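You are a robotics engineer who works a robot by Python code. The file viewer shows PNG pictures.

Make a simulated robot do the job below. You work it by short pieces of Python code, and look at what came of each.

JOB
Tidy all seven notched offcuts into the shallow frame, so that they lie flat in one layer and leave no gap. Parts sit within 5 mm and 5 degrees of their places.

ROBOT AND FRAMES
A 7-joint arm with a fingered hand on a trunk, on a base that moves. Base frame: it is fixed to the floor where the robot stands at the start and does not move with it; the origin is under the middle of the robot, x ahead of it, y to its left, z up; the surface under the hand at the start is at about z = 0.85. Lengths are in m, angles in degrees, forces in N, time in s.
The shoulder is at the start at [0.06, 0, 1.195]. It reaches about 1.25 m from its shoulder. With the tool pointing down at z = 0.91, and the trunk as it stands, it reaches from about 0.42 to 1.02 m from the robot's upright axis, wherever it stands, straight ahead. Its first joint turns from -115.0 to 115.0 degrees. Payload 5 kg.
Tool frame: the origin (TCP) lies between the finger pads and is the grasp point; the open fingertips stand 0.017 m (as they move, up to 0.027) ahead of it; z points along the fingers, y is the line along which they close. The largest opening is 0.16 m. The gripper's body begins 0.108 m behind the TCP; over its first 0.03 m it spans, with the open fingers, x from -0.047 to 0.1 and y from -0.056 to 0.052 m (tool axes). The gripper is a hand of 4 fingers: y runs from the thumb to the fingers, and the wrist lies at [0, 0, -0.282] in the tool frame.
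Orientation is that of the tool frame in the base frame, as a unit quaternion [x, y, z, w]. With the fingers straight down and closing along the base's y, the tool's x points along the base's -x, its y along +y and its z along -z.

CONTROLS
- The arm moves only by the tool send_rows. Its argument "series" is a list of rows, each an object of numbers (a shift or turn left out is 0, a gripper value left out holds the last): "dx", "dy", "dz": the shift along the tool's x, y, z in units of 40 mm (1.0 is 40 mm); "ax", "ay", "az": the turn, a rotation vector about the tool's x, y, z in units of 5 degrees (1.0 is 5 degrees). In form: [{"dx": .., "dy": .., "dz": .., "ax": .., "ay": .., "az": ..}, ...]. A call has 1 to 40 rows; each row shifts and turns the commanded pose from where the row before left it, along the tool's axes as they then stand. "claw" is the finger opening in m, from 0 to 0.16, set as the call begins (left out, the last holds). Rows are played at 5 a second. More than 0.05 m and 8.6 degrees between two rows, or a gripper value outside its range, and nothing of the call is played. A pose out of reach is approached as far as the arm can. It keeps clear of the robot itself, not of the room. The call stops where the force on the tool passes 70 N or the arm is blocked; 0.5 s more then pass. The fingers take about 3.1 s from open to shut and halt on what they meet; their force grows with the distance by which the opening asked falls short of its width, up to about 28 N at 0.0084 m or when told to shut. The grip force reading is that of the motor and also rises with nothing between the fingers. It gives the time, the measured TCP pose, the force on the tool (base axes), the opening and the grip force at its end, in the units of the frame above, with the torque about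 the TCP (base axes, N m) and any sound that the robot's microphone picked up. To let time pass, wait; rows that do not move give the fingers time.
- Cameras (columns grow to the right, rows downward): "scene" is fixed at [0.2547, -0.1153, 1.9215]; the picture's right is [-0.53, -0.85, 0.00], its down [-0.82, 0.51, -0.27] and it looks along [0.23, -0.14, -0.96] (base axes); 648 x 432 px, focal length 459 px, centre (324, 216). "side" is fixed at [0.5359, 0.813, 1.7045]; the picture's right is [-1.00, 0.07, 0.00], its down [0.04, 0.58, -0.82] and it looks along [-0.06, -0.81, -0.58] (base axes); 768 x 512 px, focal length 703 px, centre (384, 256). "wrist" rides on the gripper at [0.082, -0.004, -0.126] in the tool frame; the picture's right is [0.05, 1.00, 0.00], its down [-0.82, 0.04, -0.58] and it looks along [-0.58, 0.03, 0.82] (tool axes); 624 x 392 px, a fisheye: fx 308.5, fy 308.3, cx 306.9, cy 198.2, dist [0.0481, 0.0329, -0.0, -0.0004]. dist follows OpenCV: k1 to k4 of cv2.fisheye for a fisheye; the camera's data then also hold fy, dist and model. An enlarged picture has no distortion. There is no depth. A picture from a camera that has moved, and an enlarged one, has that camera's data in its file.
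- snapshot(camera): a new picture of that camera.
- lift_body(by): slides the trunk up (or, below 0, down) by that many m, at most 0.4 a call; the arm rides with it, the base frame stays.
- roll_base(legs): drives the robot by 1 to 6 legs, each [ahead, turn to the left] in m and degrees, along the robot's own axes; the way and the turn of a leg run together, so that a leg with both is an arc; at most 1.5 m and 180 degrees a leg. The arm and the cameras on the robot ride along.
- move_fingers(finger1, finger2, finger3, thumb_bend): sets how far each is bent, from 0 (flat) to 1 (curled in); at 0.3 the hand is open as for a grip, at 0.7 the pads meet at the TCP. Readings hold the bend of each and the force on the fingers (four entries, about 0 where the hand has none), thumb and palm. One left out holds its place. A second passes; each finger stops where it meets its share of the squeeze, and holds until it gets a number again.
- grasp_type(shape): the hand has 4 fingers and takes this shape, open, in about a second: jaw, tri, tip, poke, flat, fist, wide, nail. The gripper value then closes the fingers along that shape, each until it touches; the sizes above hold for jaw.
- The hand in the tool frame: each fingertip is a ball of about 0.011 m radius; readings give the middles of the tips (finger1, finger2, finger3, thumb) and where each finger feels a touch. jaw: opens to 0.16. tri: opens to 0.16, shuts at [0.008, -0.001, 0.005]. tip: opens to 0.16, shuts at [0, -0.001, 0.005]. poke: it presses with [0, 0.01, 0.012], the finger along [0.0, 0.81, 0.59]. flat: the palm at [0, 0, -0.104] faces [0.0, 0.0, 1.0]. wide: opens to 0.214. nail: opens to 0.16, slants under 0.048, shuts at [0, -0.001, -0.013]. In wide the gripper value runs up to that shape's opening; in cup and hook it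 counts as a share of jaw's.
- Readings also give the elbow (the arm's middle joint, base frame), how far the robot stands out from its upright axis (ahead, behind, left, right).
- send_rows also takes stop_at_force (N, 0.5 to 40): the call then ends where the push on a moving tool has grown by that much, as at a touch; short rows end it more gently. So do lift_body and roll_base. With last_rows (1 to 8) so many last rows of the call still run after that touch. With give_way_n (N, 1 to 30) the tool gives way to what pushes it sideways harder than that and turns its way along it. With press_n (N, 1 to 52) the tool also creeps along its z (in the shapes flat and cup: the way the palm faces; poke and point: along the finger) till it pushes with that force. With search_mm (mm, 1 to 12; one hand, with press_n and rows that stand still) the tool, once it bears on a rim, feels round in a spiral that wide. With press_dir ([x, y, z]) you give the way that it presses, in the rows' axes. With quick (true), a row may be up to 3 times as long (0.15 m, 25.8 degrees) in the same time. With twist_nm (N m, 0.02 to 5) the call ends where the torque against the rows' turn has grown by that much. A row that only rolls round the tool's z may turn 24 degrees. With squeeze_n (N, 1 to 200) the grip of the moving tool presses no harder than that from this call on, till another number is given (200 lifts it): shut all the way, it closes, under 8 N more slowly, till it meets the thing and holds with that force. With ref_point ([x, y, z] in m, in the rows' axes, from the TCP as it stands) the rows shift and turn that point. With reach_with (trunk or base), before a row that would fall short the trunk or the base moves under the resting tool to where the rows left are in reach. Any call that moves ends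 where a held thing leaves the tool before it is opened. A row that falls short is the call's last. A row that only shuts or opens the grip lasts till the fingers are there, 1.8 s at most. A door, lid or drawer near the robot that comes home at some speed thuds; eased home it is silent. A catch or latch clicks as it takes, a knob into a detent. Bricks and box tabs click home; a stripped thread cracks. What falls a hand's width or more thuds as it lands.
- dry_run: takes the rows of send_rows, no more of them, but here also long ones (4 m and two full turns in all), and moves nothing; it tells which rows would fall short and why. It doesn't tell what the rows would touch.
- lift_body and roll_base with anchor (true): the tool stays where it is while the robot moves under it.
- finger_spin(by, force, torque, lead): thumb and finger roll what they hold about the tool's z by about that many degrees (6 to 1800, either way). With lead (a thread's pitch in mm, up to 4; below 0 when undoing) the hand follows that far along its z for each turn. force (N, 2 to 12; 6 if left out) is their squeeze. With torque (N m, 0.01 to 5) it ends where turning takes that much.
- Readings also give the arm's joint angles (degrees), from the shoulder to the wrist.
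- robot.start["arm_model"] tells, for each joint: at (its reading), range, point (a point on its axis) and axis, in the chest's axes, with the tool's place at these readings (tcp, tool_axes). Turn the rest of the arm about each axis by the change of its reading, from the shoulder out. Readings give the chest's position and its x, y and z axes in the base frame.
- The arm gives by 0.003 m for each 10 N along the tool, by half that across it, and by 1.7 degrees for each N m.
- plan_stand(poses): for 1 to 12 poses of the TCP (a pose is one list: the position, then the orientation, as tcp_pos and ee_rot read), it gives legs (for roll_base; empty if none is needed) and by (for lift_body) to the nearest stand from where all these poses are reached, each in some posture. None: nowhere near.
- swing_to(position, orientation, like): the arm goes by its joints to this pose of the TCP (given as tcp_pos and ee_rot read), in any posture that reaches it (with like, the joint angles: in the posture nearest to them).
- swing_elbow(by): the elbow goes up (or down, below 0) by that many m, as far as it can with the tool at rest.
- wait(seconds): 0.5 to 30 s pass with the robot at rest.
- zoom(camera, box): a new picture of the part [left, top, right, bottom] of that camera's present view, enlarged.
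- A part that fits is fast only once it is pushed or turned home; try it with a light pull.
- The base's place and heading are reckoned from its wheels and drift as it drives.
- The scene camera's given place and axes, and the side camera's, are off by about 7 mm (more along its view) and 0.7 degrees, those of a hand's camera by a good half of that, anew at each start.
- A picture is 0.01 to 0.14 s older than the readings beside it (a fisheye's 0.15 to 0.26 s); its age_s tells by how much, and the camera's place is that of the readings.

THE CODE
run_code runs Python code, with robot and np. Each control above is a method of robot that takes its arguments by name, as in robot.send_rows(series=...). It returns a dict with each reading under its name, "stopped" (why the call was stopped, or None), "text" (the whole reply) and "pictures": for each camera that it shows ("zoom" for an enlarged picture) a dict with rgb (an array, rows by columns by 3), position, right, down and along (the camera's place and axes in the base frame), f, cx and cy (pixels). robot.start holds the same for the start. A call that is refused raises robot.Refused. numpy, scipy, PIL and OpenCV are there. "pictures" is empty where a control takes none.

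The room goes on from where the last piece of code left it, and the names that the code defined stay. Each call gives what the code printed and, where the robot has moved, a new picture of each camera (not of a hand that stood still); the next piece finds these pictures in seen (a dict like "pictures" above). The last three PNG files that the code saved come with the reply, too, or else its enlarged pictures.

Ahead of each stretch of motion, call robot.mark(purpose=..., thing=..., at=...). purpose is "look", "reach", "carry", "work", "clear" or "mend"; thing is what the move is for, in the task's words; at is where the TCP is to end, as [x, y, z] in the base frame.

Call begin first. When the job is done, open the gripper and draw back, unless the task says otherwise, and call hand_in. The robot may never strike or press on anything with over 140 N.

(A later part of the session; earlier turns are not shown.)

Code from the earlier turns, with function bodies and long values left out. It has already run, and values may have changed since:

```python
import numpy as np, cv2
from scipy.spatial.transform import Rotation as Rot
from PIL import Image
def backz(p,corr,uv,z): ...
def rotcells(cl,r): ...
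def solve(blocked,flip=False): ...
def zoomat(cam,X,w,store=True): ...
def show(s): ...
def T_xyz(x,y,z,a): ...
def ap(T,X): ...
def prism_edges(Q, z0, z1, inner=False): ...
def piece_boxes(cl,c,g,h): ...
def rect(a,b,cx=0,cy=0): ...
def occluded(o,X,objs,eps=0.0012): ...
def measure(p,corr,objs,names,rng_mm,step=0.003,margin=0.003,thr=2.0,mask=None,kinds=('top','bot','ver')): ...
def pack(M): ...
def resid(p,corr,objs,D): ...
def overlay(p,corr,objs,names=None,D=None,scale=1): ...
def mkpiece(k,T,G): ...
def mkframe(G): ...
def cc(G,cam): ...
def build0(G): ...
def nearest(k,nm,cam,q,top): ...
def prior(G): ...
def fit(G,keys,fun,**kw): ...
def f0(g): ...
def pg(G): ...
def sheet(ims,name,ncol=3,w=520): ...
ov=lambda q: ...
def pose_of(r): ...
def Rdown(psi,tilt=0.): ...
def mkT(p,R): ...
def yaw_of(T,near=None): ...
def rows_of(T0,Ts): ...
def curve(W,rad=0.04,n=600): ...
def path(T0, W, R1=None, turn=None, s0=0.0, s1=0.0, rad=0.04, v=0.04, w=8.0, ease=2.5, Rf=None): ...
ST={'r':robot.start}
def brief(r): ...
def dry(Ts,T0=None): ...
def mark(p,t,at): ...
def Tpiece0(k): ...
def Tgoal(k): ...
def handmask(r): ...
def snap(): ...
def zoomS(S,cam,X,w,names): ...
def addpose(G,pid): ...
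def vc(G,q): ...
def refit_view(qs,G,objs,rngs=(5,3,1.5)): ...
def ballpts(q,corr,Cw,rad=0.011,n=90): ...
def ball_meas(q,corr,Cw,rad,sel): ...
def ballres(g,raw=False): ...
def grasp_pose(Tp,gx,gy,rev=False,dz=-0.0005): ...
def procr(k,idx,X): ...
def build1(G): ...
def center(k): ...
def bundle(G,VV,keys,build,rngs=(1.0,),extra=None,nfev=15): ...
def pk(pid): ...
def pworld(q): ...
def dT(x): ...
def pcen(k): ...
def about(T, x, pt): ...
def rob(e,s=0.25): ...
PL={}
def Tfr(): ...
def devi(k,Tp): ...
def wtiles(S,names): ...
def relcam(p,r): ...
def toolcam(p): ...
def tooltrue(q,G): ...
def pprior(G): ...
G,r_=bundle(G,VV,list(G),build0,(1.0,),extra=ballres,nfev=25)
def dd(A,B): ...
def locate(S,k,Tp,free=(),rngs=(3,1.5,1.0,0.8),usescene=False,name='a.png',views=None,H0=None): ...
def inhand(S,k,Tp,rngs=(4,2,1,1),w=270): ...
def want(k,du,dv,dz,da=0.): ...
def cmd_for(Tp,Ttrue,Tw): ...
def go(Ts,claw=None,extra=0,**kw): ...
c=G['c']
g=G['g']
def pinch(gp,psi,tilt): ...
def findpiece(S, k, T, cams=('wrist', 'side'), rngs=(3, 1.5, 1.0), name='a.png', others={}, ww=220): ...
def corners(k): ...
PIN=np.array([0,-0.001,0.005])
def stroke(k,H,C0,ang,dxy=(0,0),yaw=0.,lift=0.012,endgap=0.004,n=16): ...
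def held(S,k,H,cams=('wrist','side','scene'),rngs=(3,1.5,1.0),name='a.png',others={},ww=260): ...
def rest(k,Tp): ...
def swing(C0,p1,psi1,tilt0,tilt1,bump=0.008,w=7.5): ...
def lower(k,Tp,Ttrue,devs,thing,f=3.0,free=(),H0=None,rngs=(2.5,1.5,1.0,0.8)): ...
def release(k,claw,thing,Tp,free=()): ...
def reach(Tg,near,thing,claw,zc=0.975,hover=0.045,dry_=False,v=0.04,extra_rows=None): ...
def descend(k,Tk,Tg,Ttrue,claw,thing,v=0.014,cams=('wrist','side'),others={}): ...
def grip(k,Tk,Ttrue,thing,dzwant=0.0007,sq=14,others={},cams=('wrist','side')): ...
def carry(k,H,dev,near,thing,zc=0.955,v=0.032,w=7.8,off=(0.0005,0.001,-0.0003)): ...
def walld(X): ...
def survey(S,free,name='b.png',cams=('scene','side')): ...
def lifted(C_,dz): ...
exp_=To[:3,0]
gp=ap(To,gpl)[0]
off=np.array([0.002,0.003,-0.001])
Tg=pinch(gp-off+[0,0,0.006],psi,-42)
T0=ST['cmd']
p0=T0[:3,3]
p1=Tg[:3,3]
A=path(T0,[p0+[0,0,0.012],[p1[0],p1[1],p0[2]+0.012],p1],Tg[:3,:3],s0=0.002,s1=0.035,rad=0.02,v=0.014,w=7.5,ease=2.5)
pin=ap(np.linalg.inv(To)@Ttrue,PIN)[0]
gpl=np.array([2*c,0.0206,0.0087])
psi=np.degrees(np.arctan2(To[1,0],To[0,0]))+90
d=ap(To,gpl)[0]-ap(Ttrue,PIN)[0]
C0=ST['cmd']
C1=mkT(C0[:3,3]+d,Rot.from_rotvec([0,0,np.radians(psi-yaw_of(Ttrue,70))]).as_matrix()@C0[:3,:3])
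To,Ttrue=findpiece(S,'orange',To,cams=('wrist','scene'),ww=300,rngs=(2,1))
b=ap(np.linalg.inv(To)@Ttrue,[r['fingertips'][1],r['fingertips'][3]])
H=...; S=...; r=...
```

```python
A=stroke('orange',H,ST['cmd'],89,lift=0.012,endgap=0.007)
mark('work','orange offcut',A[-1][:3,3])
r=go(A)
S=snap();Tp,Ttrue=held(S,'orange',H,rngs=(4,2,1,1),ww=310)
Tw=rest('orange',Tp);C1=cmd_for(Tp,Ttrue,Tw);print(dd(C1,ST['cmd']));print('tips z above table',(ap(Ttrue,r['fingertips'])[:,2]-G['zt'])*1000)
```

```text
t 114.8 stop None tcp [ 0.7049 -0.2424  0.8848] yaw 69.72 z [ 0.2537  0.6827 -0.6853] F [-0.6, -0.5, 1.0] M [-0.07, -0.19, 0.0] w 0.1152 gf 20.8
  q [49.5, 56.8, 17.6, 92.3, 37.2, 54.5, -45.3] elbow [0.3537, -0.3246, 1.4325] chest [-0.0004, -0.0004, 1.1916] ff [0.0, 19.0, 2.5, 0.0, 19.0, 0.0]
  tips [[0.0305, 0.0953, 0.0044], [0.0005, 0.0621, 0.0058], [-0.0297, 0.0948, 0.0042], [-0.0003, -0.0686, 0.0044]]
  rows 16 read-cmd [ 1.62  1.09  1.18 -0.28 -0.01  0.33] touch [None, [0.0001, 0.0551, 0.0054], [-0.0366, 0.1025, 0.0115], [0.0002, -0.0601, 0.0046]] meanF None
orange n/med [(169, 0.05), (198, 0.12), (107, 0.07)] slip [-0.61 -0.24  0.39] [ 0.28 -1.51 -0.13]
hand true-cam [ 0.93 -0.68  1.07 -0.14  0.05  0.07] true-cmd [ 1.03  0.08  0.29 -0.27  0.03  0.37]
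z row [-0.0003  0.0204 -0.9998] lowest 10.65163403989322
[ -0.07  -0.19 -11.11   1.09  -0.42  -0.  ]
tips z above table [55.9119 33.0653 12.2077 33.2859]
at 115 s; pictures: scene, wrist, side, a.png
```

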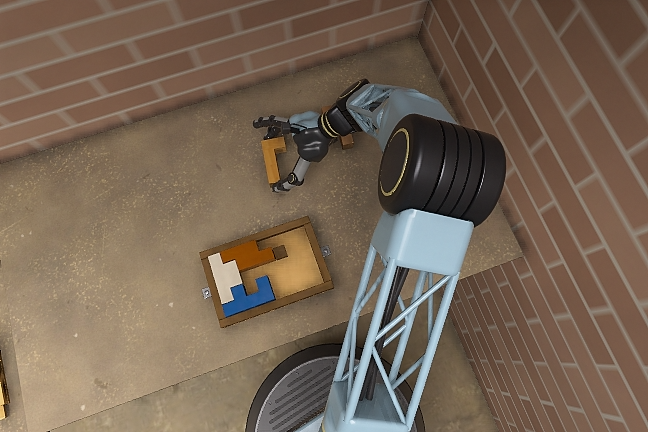

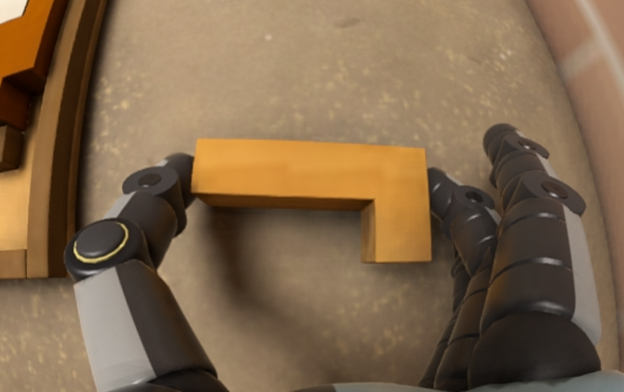

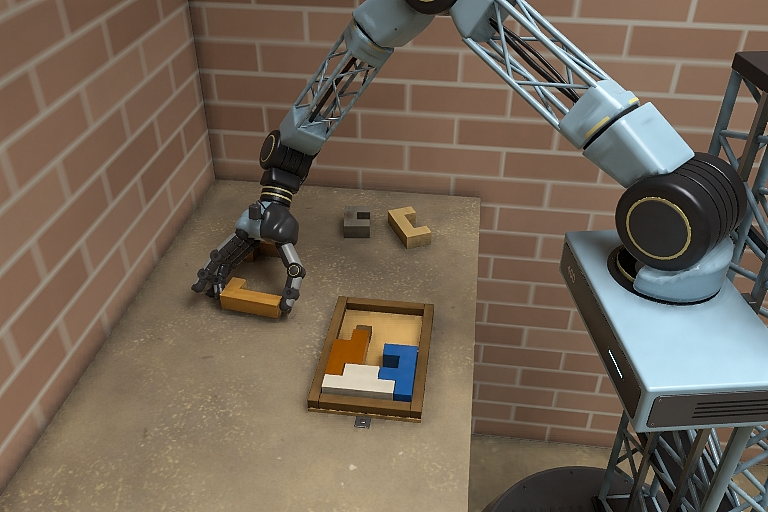

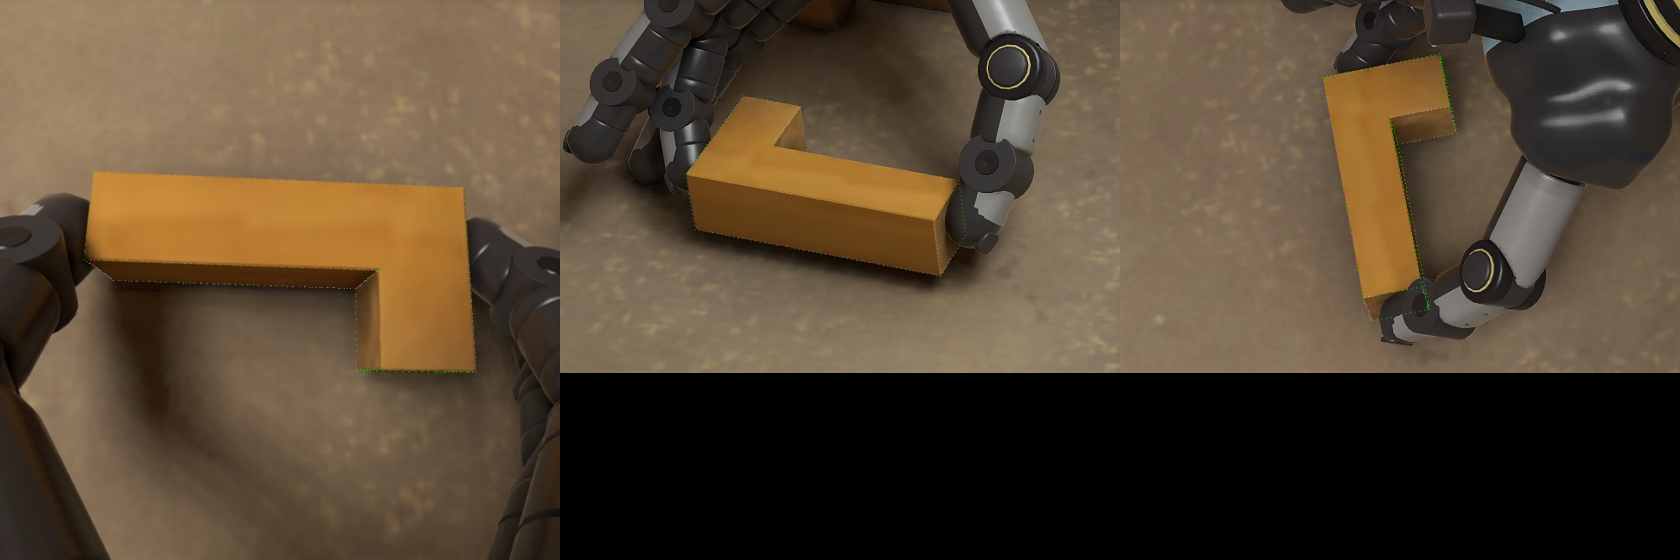

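```python
mark('work','orange offcut',C1[:3,3])
r=robot.move_fingers(finger1=0.02,finger3=0.02);ST['r']=r;brief(r);print(r['bend'])
C1=ST['cmd'].copy();C1[2,3]-=0.0108
r=go([lifted(C1,dz) for dz in (0.009,0.0072,0.0055,0.004,0.0027,0.0016,0.0007,0.0)],stop_at_force=2.5);print(r['bend'])
S=snap();Tp,Ttrue=held(S,'orange',np.linalg.inv(Ttrue)@Tp,rngs=(3,1.5,1),ww=310)
```

```text
t 115.8 stop None tcp [ 0.703  -0.2423  0.8832] yaw 69.67 z [ 0.2532  0.6839 -0.6842] F [0.4, 0.6, -0.5] M [0.0, 0.03, 0.01] w 0.1776 gf 20.4
  q [49.4, 56.8, 17.6, 92.3, 37.2, 54.5, -45.2] elbow [0.3537, -0.3246, 1.4325] chest [-0.0003, -0.0005, 1.1915] ff [0.0, 20.8, 0.1, 0.1, 20.8, 0.0]
  tips [[0.0301, 0.12, -0.0109], [0.0001, 0.0641, 0.0055], [-0.0299, 0.1198, -0.011], [0.0002, -0.0692, 0.0054]]
[0.05, 0.44, 0.06, 0.43]
t 118.3 stop stopped in row 8: the force on the tool changed by as much as was asked; the commanded pose now lies on the row's line, as far along as the tool got tcp [ 0.7045 -0.2425  0.8752] yaw 69.68 z [ 0.251   0.6839 -0.685 ] F [-0.1, -0.6, 1.2] M [0.08, 0.07, 0.02] w 0.1753 gf 21.5
  q [49.3, 57.8, 17.6, 91.8, 37.1, 54.3, -45.4] elbow [0.357, -0.3281, 1.4246] chest [-0.0003, -0.0004, 1.1915] ff [0.0, 21.4, 0.0, 0.0, 21.2, 0.0]
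  tips [[0.0294, 0.1187, -0.009], [0.0001, 0.0641, 0.0055], [-0.0309, 0.1231, -0.0142], [0.0002, -0.0692, 0.0054]]
  rows 8 read-cmd [ 1.22  0.99  2.38 -0.16  0.26  0.28] touch [None, [0.0001, 0.055, 0.0063], None, [-0.0002, -0.0603, 0.0011]] meanF None
[0.06, 0.44, 0.03, 0.43]
orange n/med [(170, 0.04), (199, 0.13), (130, 0.12)] slip [ 0.41  0.54 -0.52] [ 0.9  -0.77 -0.61]
hand true-cam [1.53 0.83 0.55 0.02 0.03 0.12] true-cmd [ 1.32  0.4  -1.14 -0.05  0.2   0.29]
z row [ 0.0026 -0.0015 -1.    ] lowest -0.07831495269416955
at 118 s; pictures: scene, wrist, side, a.png
```

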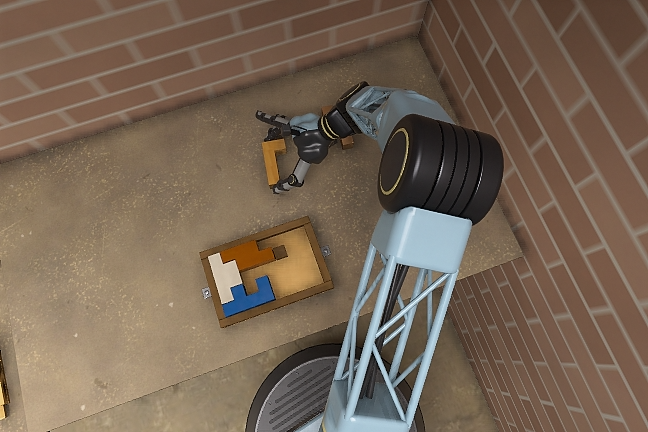

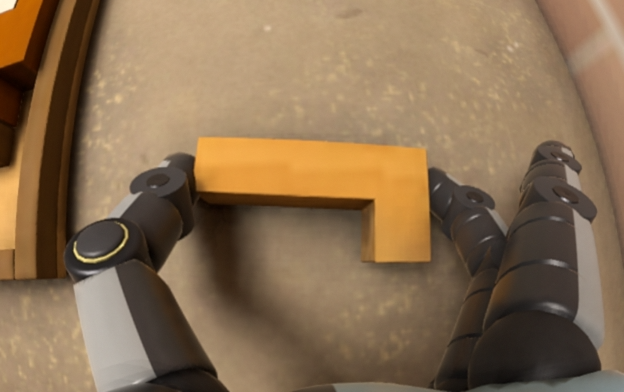

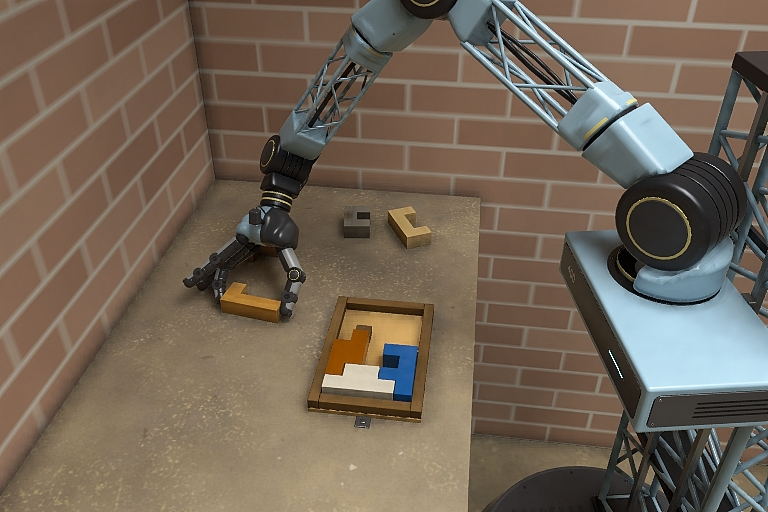

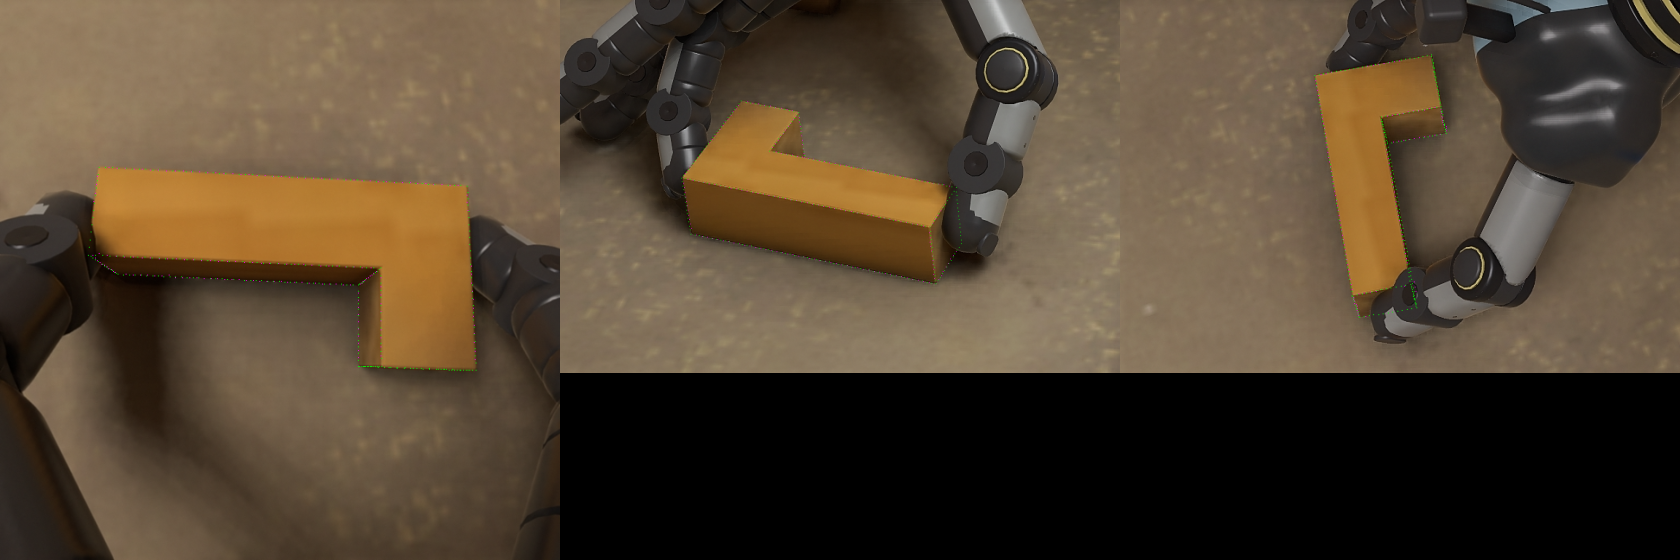

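```python
To=rest('orange',Tp)
mark('clear','orange offcut',ST['cmd'][:3,3])
r=go([],claw=0.137,extra=1)
Tg=grasp_pose(To,2.3,0.5,dz=0.0006);print(yaw_of(Tg,160),Tg[:3,3])
T0=ST['cmd'];p0=T0[:3,3];p1=Tg[:3,3]+[0,0,0.045]
A=path(T0,[p0+[-0.002,-0.006,0.06],p1+[0,0,0.014],p1],Tg[:3,:3],turn=yaw_of(Tg,160)-yaw_of(T0,70),s0=0.045,s1=0.002,rad=0.02,v=0.025,w=8,ease=2.5)
mark('reach','orange offcut',Tg[:3,3])
r=go(A,claw=0.16)
r=robot.grasp_type(shape='jaw');ST['r']=r;brief(r)
S=snap();To,Ttrue=findpiece(S,'orange',To,cams=('wrist','side'),ww=240,rngs=(4,2,1))
```

```text
t 120.2 stop None tcp [ 0.7046 -0.2426  0.875 ] yaw 69.57 z [ 0.2546  0.6822 -0.6854] F [-0.8, 0.3, 0.2] M [-0.03, 0.0, -0.02] w 0.136 gf 0.0
  q [49.4, 57.7, 17.6, 91.9, 37.2, 54.1, -45.6] elbow [0.3609, -0.3301, 1.4227] chest [-0.0003, -0.0005, 1.1915] ff [0.1, 0.0, 0.0, 0.0, 0.0, 0.1]
  tips [[0.0302, 0.1244, -0.0147], [0.0004, 0.0789, 0.0061], [-0.0305, 0.1246, -0.0158], [0.0001, -0.081, 0.0047]]
  rows 1 read-cmd [ 1.32  0.89  0.6  -0.27  0.05  0.18] touch None meanF [0.12, 0.08, 0.21]
159.45316883013214 [ 0.7141 -0.2378  0.8789]
t 124.3 stop None tcp [ 0.7151 -0.236   0.9254] yaw 159.61 z [-0.0016  0.0023 -1.    ] F [0.5, -1.2, 0.0] M [0.01, -0.04, 0.01] w 0.1596 gf 0.0
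  q [30.0, 43.3, 14.2, 97.6, -14.9, 41.1, -77.9] elbow [0.3845, -0.1782, 1.5232] chest [-0.0002, -0.0006, 1.1915] ff [0.0, 0.0, 0.1, 0.0, 0.1, 0.0]
  tips [[0.0307, 0.1227, -0.0128], [0.0001, 0.0908, 0.0066], [-0.0305, 0.1246, -0.0158], [-0.0003, -0.0931, 0.0035]]
  rows 18 read-cmd [0.96 1.79 1.47 0.13 0.09 0.15] touch None meanF None
t 125.2 stop None tcp [ 0.7149 -0.2359  0.9255] yaw 159.61 z [-0.0016  0.0023 -1.    ] F [-0.1, -0.2, 0.3] M [-0.01, 0.0, 0.02] w 0.1593 gf 0.0
  q [30.0, 43.3, 14.2, 97.6, -14.9, 41.1, -77.8] elbow [0.3845, -0.1782, 1.5232] chest [-0.0003, -0.0003, 1.1915] ff [0.0, 0.0, 0.0, 0.0, 0.0, 0.0]
  tips [[0.0299, 0.0897, 0.0079], [0.0001, 0.0908, 0.0066], [-0.03, 0.0913, 0.0054], [-0.0003, -0.0931, 0.0035]]
orange n/med [(147, 0.06), (128, 0.1)] moved [ 0.25 -0.09] 0.07
hand true-cam [ 0.31  0.12 -0.34 -0.04 -0.   -0.04] true-cmd [ 0.5   0.31 -1.15  0.14  0.23  0.07]
at 125 s; pictures: scene, wrist, side, a.png
```

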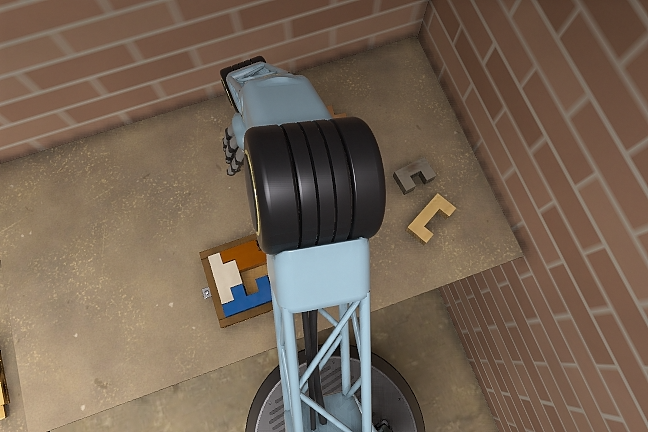

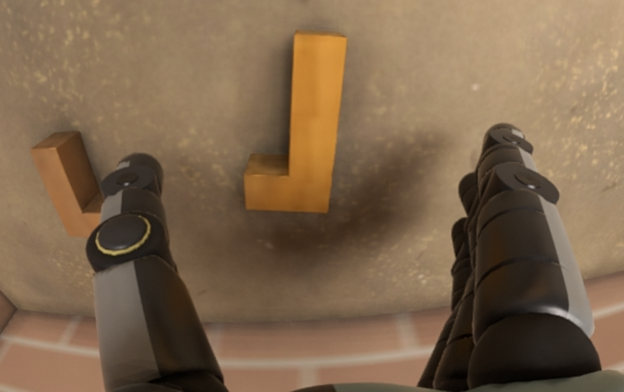

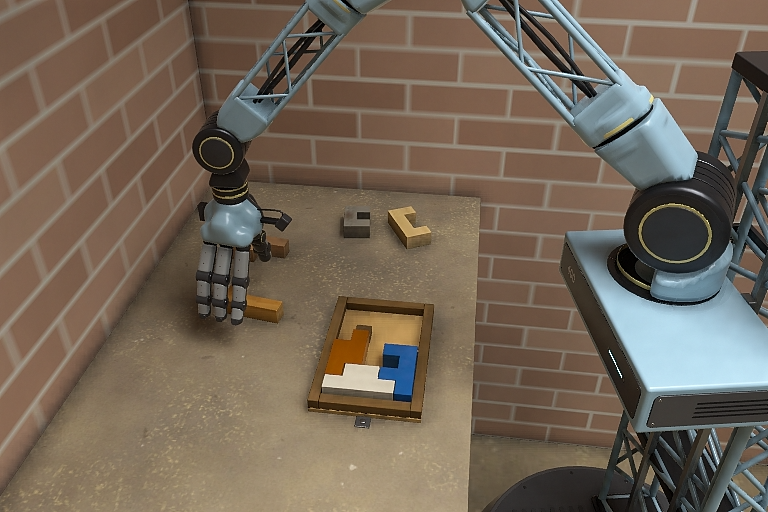

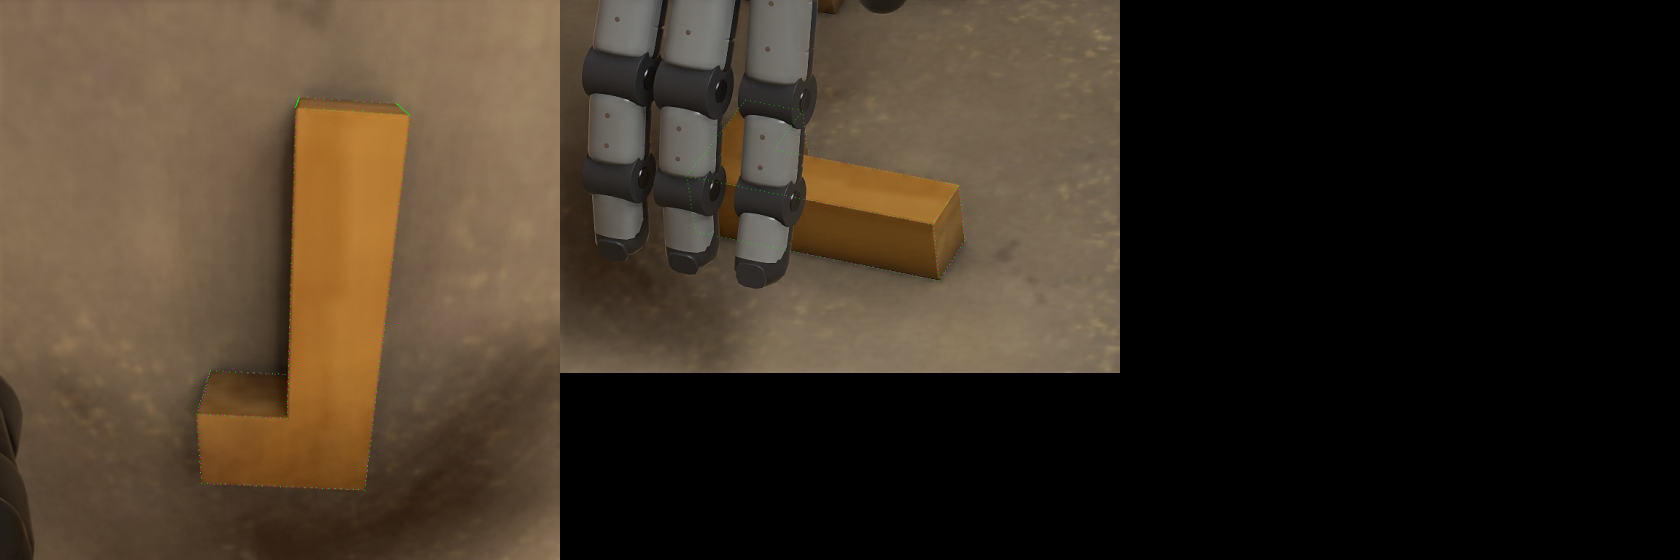

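```python
Tg=grasp_pose(To,2.3,0.5,dz=0.0003)
To,Ttrue=descend('orange',To,Tg,Ttrue,0.048,'orange offcut',v=0.006)
assert np.abs(dd(Ttrue,Tg)[:3]).max()<4
H,r=grip('orange',To,Ttrue,'orange offcut',dzwant=0.0004)
```

```text
t 127.7 stop None tcp [ 0.7143 -0.2366  0.8803] yaw 159.61 z [-0.0016  0.0023 -1.    ] F [-0.1, 0.5, 0.6] M [0.0, 0.01, 0.0] w 0.0524 gf 6.6
  q [29.3, 47.0, 13.2, 97.5, -15.9, 37.6, -77.1] elbow [0.4082, -0.1824, 1.5056] chest [-0.0003, -0.0004, 1.1915] ff [0.0, 0.0, 0.0, 0.0, 0.0, 0.0]
  tips [[0.0305, 0.0343, 0.0064], [0.0002, 0.0345, 0.0057], [-0.0298, 0.0352, 0.0067], [-0.0002, -0.0412, 0.0041]]
  rows 10 read-cmd [0.42 1.58 0.52 0.13 0.09 0.09] touch None meanF None
orange n/med [(127, 0.04), (91, 0.09)] moved [-0.06 -0.06] -0.08
hand true-cam [-0.2   0.82 -0.59 -0.    0.03 -0.07] true-cmd [ 0.53  0.68 -1.55 -0.    0.24  0.02]
true-want [ 0.03  0.37 -0.39 -0.    0.24  0.02] tcp over top mm -0.0924470402385788
t 129.6 stop None tcp [ 0.7142 -0.2366  0.8801] yaw 159.61 z [-0.0016  0.0023 -1.    ] F [-0.3, -0.2, 0.5] M [0.04, -0.02, 0.01] w 0.0247 gf 13.5
  q [29.3, 47.0, 13.2, 97.5, -15.9, 37.6, -77.1] elbow [0.4082, -0.1824, 1.5056] chest [-0.0002, -0.0004, 1.1915] ff [3.7, 3.7, 3.8, 0.0, 11.1, 0.0]
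  tips [[0.0305, 0.0201, 0.0061], [0.0003, 0.0198, 0.0064], [-0.03, 0.0203, 0.0058], [-0.0006, -0.0263, 0.0039]]
  rows 1 read-cmd [0.32 1.58 0.32 0.13 0.09 0.09] touch [[0.0306, 0.0127, 0.006], [0.0002, 0.0121, 0.0063], [-0.0304, 0.0127, 0.0064], [-0.0006, -0.0153, 0.0041]] meanF [0.2, 0.07, 0.09]
orange n/med [(86, 0.07), (85, 0.18)] moved [-0.62 -2.2 ] 0.17
hand true-cam [-0.29 -0.03 -1.22  0.06  0.   -0.07] true-cmd [ 0.32 -0.14 -2.39  0.08  0.21  0.02]
in tool [  8.4891 -16.3701  14.6073] [-0.0039  0.      1.    ]
at 130 s; pictures: scene, wrist, side, a.png
```

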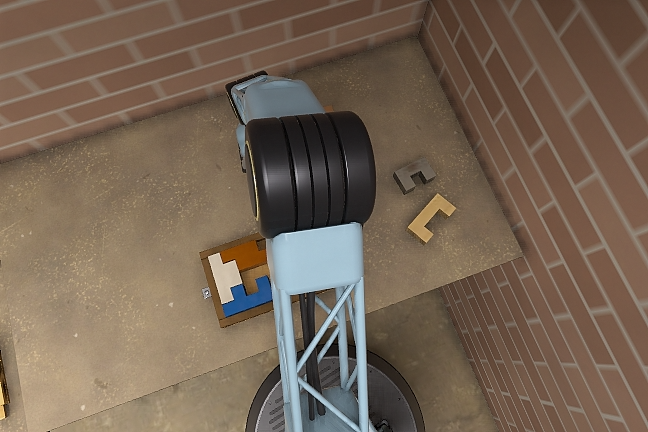

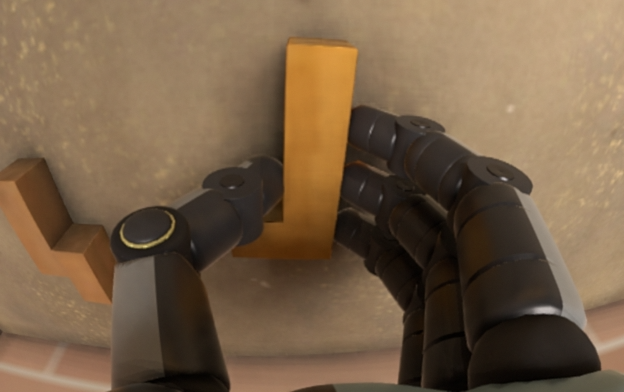

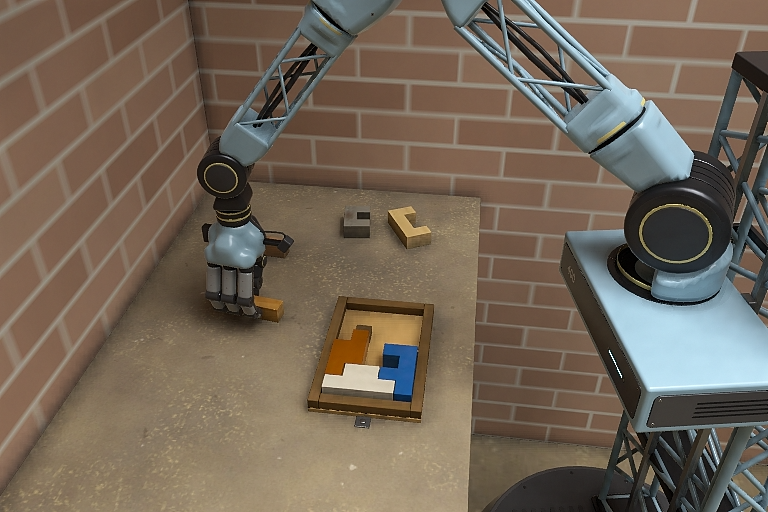

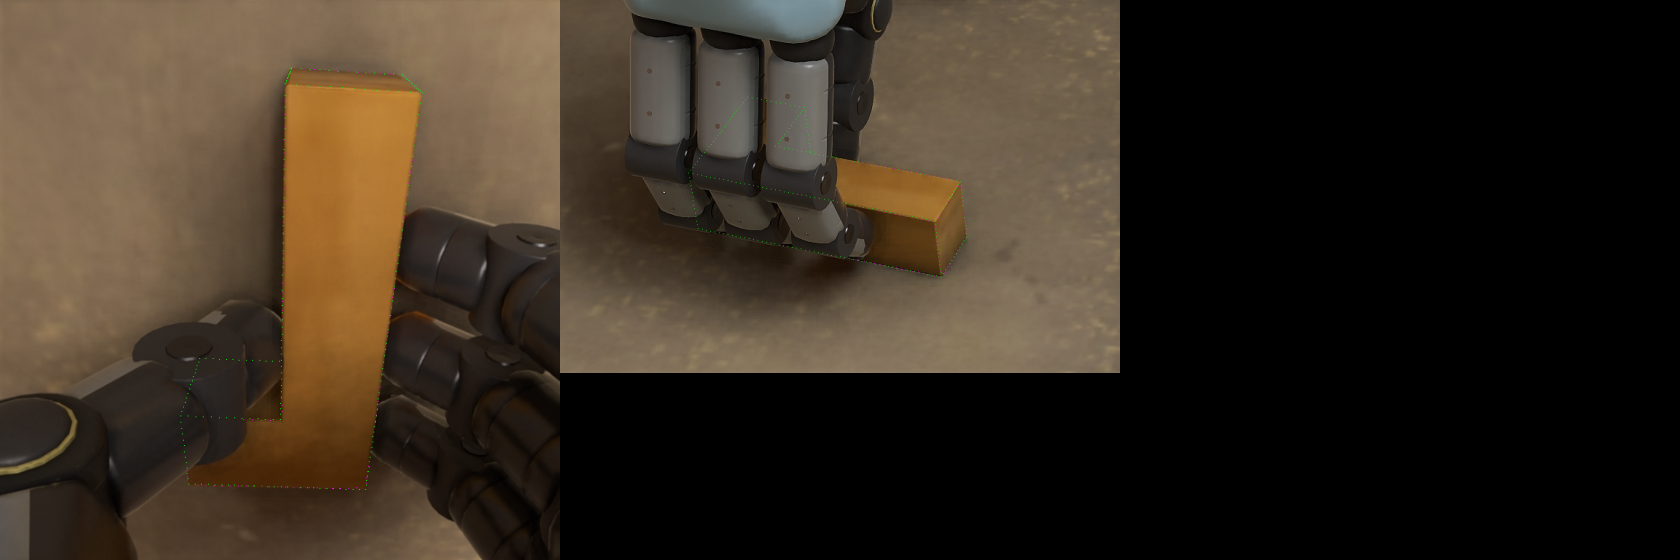

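```python
r=carry('orange',H,(0,-2,38),(160,78),'orange offcut',zc=0.955,off=(0.0005,0.0015,-0.001))
S=snap();Tp,Ttrue,qs=locate(S,'orange',toolcam(S['wrist'])@H,free=['red'],H0=H)
```

```text
t 133.3 stop None tcp [ 0.5279 -0.1714  0.9264] yaw 78.39 z [-0.0041  0.0018 -1.    ] F [0.6, 0.1, -0.8] M [0.0, 0.0, 0.0] w 0.0246 gf 13.7
  q [16.2, 28.2, -4.6, 128.0, 5.6, 24.2, -13.7] elbow [0.3203, -0.0826, 1.6111] chest [-0.0001, -0.0004, 1.1915] ff [4.0, 4.0, 4.0, 0.0, 11.9, 0.0]
  tips [[0.0305, 0.0201, 0.0061], [0.0003, 0.0198, 0.0064], [-0.03, 0.0203, 0.0058], [-0.0006, -0.0263, 0.0039]]
  rows 16 read-cmd [ 0.16  1.45  0.15 -0.11  0.28  0.28] touch [[0.0299, 0.0104, 0.0057], [-0.0002, 0.0116, 0.0058], [-0.0303, 0.0117, 0.006], [-0.0005, -0.016, 0.0039]] meanF None
n/med [(187, 0.13), (315, 0.16), (20, 0.11), (44, 0.14), (435, 0.13)]
hand true-cam [ 1.    2.54 -0.26  0.13  0.08  0.06] true-cmd [-0.13  2.14 -0.21  0.07  0.26  0.26]
orange dev u,v,z mm / deg [ 0.53 -0.93 38.73  0.82  0.16  0.3 ] sd [0.07 0.17 0.19] in tool [  8.59 -16.59  14.75] [-0.0071 -0.0097  0.9999]
 placed red [ 0.89 -0.93  0.21]
at 133 s; pictures: scene, wrist, side, a.png
```

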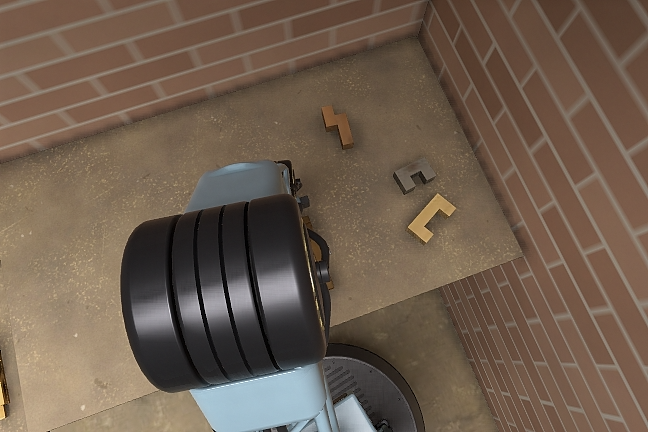

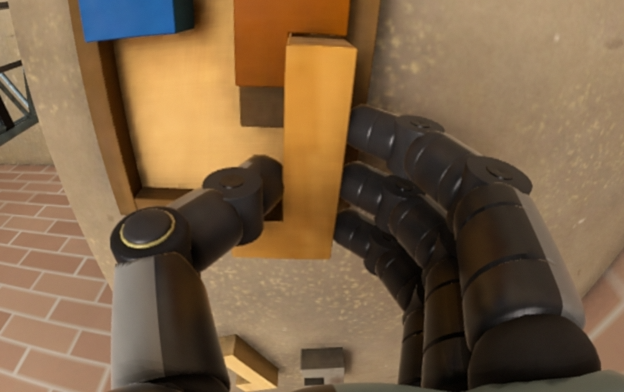

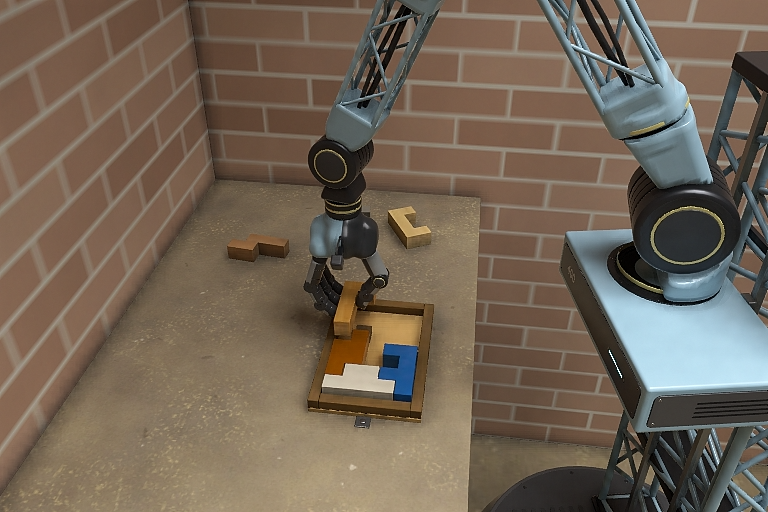

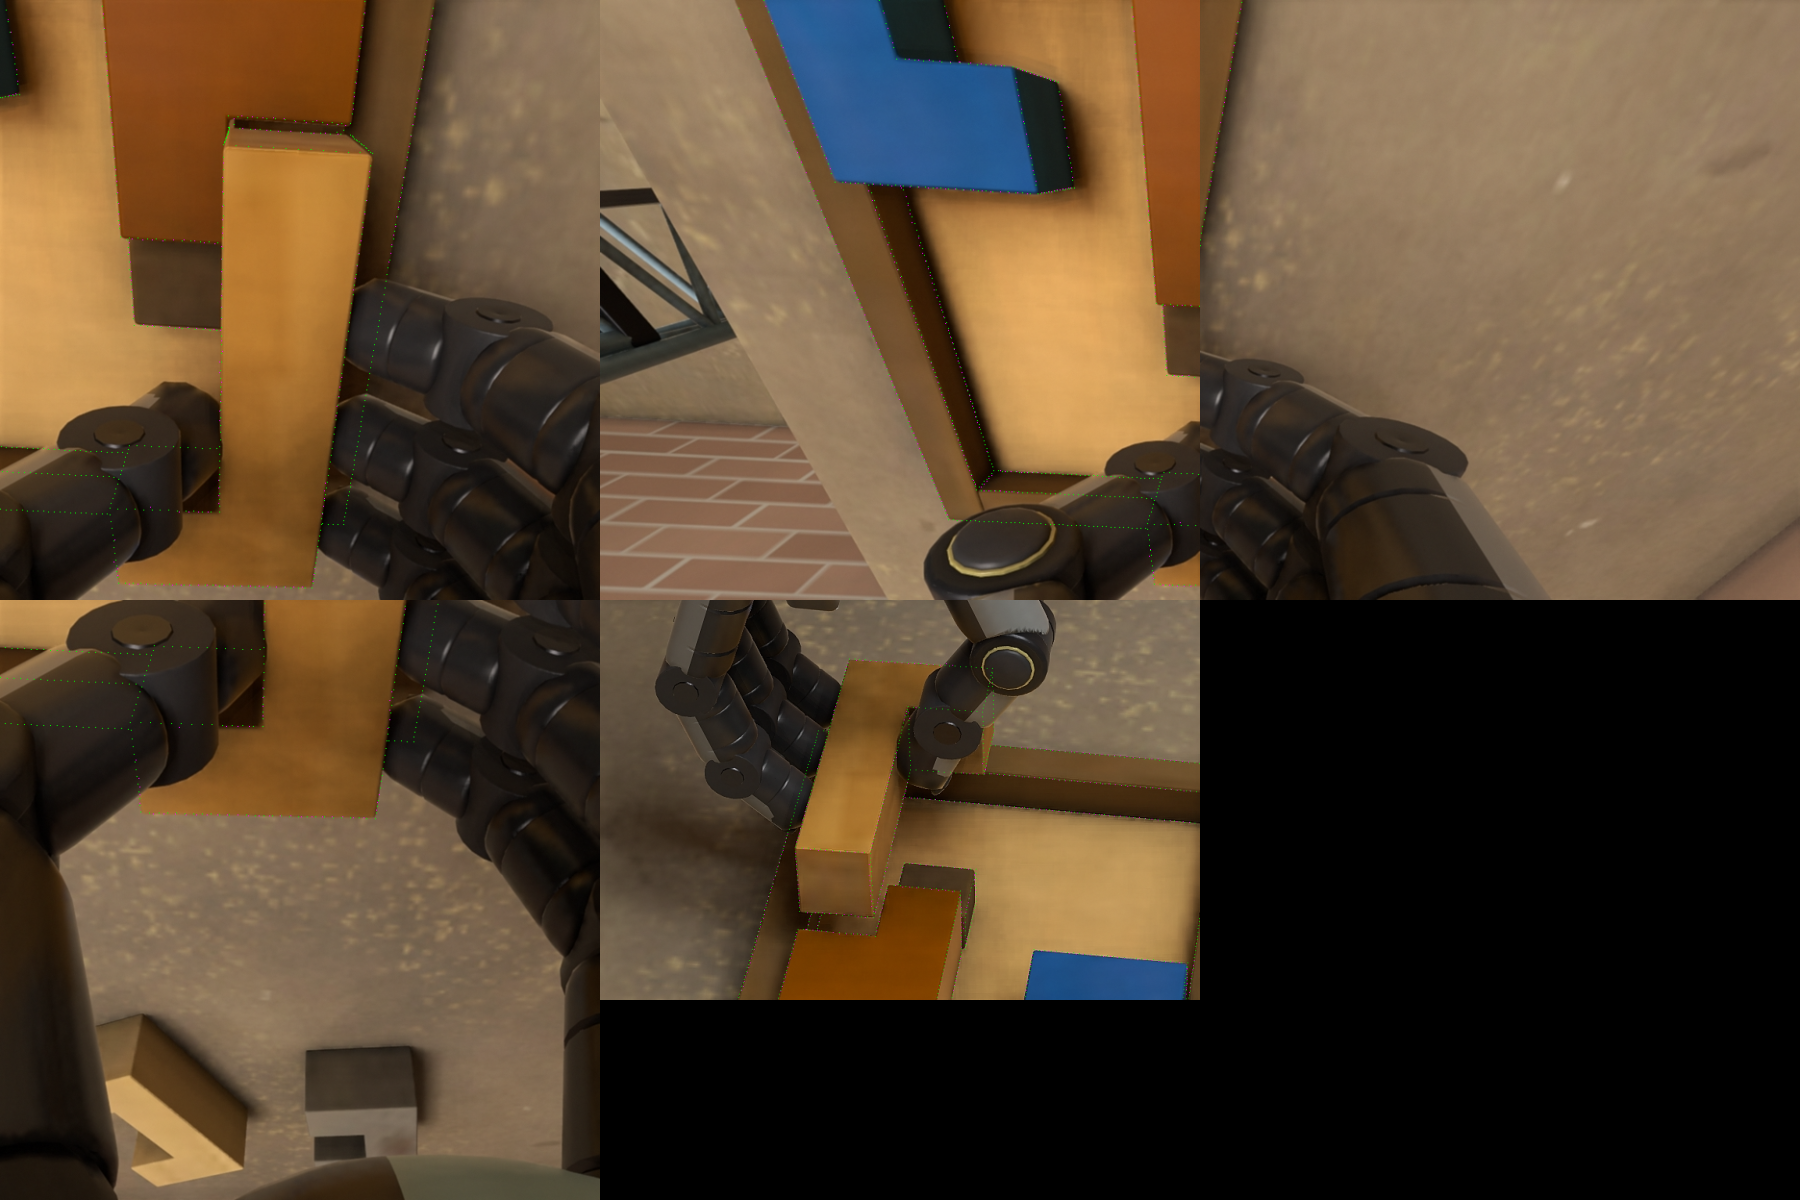

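```python
Tp,Ttrue=lower('orange',Tp,Ttrue,[(0.1,-1.6,35),(0.1,-1.6,30),(0.2,-1.2,25),(0.3,-0.1,21),(0.3,-0.05,17),(0.2,-0.05,13),(-0.1,-0.3,7.8)],'orange offcut',f=3.0,free=['red'])
```

```text
first step [ 0.29 -0.63 -3.51 -0.01 -0.84 -0.3 ]
t 135.2 stop None tcp [ 0.5279 -0.1708  0.8963] yaw 77.82 z [ 0.0147  0.0041 -0.9999] F [0.6, 0.2, -0.4] M [0.0, -0.02, 0.02] w 0.0246 gf 14.6
  q [17.5, 31.4, -3.3, 128.6, 6.7, 19.5, -14.5] elbow [0.3411, -0.0908, 1.5967] chest [-0.0004, -0.0003, 1.1915] ff [4.0, 4.1, 4.0, 0.0, 11.9, 0.0]
  tips [[0.0305, 0.0201, 0.0061], [0.0003, 0.0198, 0.0064], [-0.03, 0.0203, 0.0058], [-0.0006, -0.0263, 0.0039]]
  rows 7 read-cmd [1.17 2.61 0.76 0.03 0.05 0.  ] touch [[0.0297, 0.0102, 0.006], [-0.0001, 0.0123, 0.0058], [-0.0297, 0.0118, 0.006], [-0.0004, -0.0156, 0.0039]] meanF None
n/med [(198, 0.12), (288, 0.17), (28, 0.12), (50, 0.08), (459, 0.11)]
hand true-cam [ 0.57  2.19  0.8  -0.07 -0.07  0.02] true-cmd [ 0.73  2.5  -0.08  0.05  0.    0.14]
orange dev u,v,z mm / deg [-0.4  -1.01  7.17  0.51 -0.09 -0.2 ] sd [0.08 0.18 0.2 ] in tool [  7.7  -16.74  15.43] [-0.0062 -0.023   0.9997]
 placed red [ 0.99 -0.77  0.38]
at 135 s; pictures: scene, wrist, side, a.png
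```

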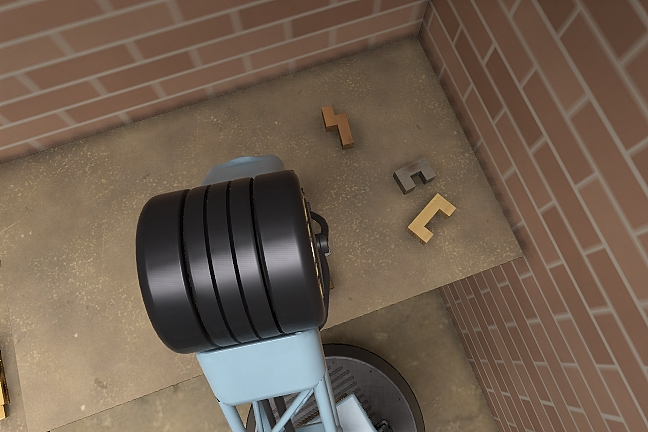

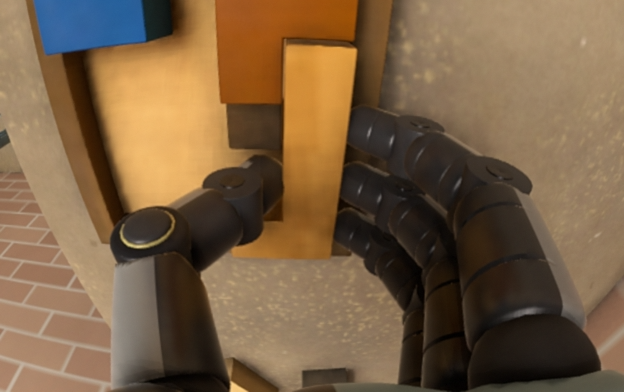

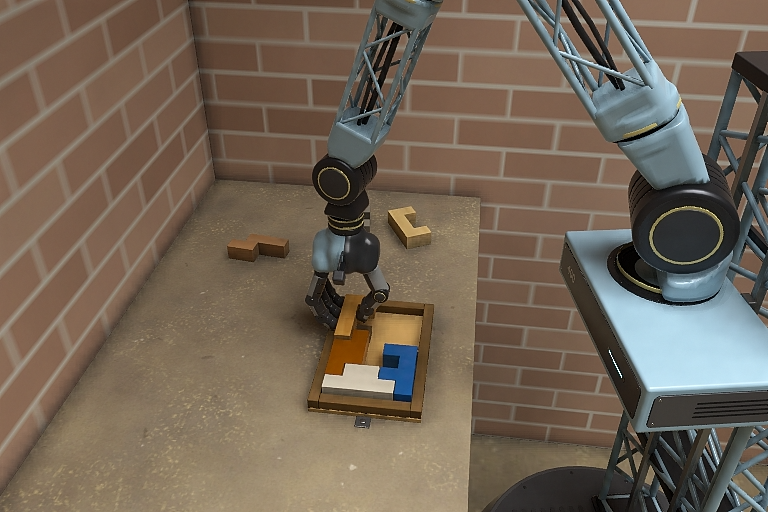

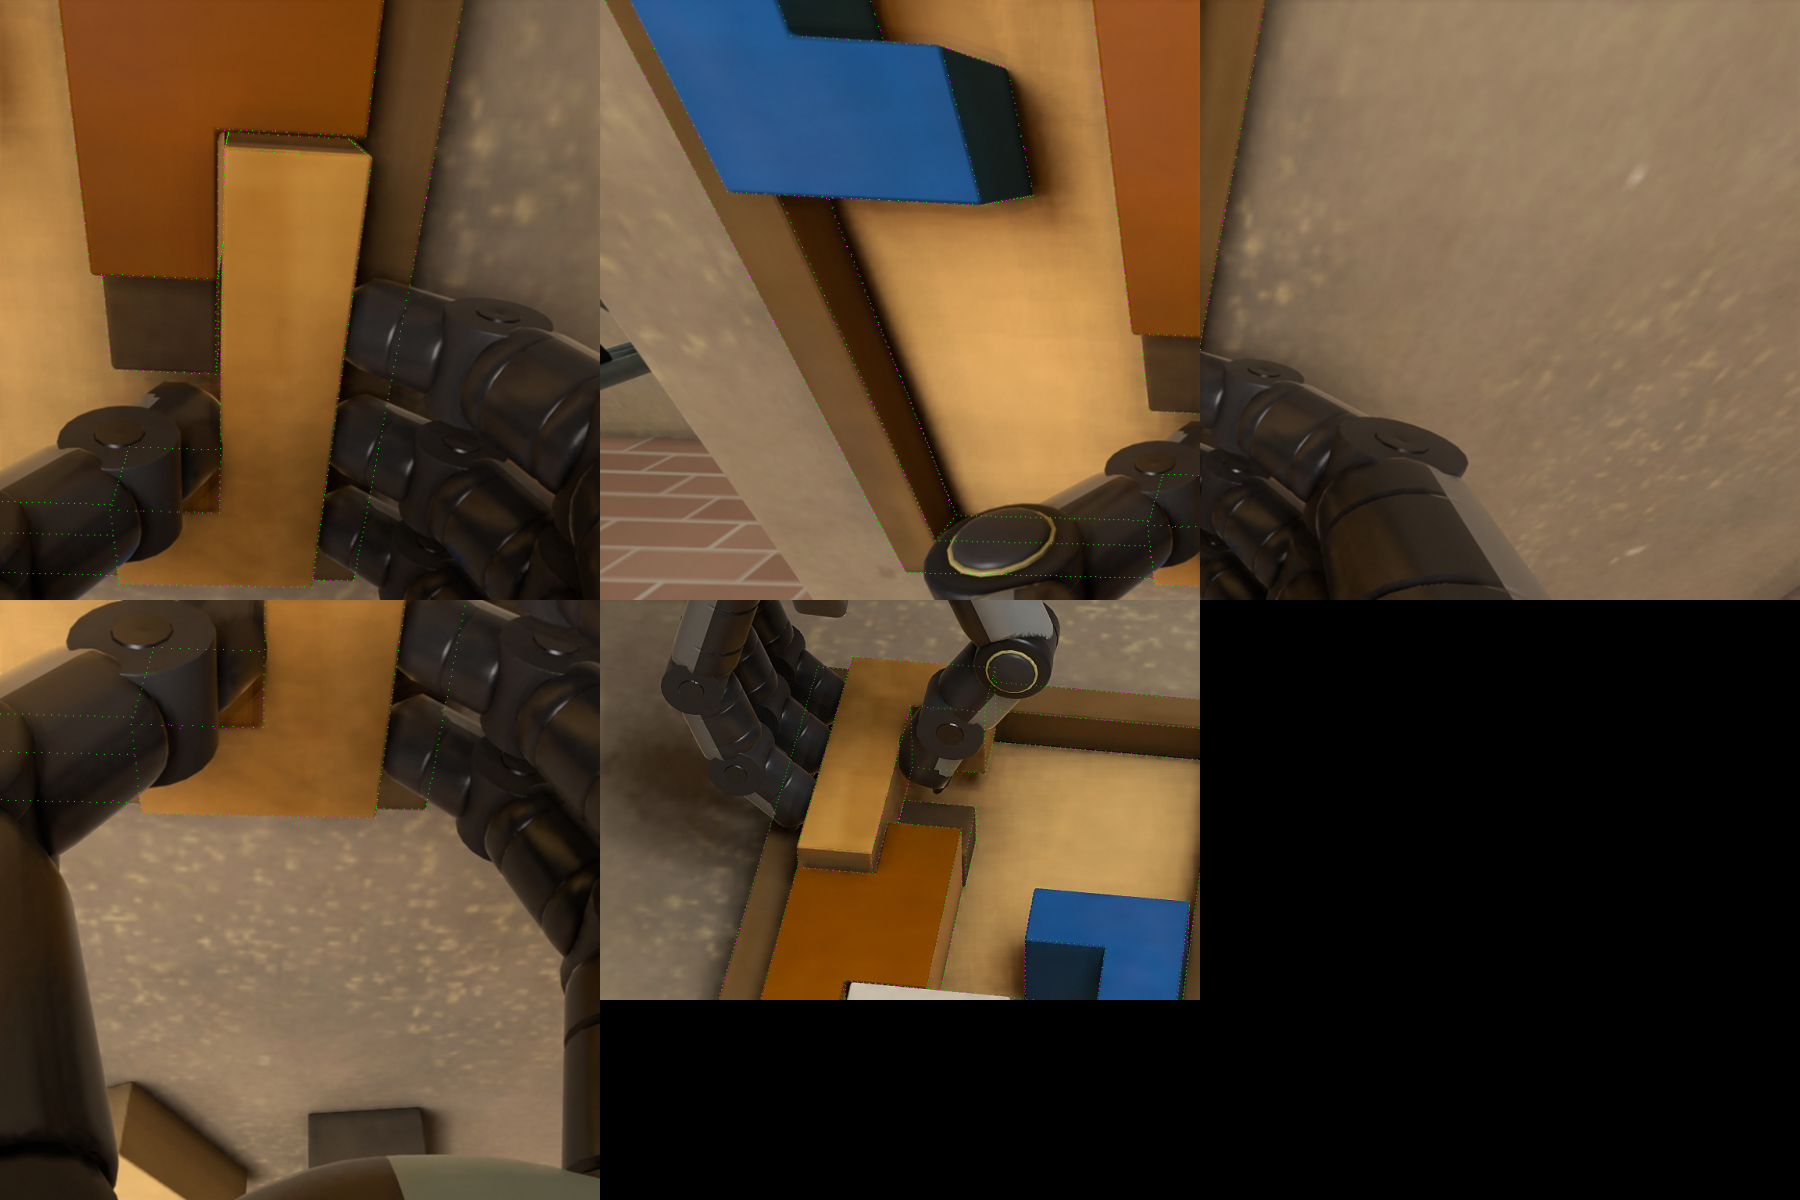

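```python
Ttrue=release('orange',0.042,'orange offcut',Tp,free=['red'])
import shutil;shutil.copy('a.png','b.png')
Tk=Tpiece0('peach');Tg=grasp_pose(Tk,1.45,0.5,dz=0.0004);print(Tg[:3,3],yaw_of(Tg,-20))
d=devi('orange',PL['orange'])
```

```text
t 136.5 stop None tcp [ 0.5282 -0.1708  0.8962] yaw 77.82 z [ 0.0147  0.0041 -0.9999] F [-0.4, 0.0, 0.1] M [0.03, 0.0, 0.01] w 0.0422 gf 0.1
  q [17.5, 31.4, -3.3, 128.6, 6.7, 19.5, -14.5] elbow [0.3411, -0.0908, 1.5967] chest [-0.0003, -0.0003, 1.1915] ff [0.0, 0.1, 0.1, 0.0, 0.1, 0.0]
  tips [[0.0296, 0.0313, 0.0061], [-0.0002, 0.0306, 0.0058], [-0.0295, 0.031, 0.0072], [0.0003, -0.0349, 0.0041]]
  rows 1 read-cmd [1.47 2.61 0.66 0.03 0.05 0.  ] touch None meanF [0.09, -0.05, -0.23]
n/med [(252, 0.06), (290, 0.14), (28, 0.09), (112, 0.05), (351, 0.14)]
hand true-cam [ 0.28  2.1   0.75  0.02 -0.11 -0.05] true-cmd [ 0.71  2.42 -0.24  0.15 -0.03  0.07]
 placed orange [ 0.91 -1.01 -0.15]
 placed red [ 0.49 -0.85  0.2 ]
[ 0.6875 -0.4377  0.8787] -18.704601675521815
at 137 s; pictures: scene, wrist, side, a.png, b.png
```

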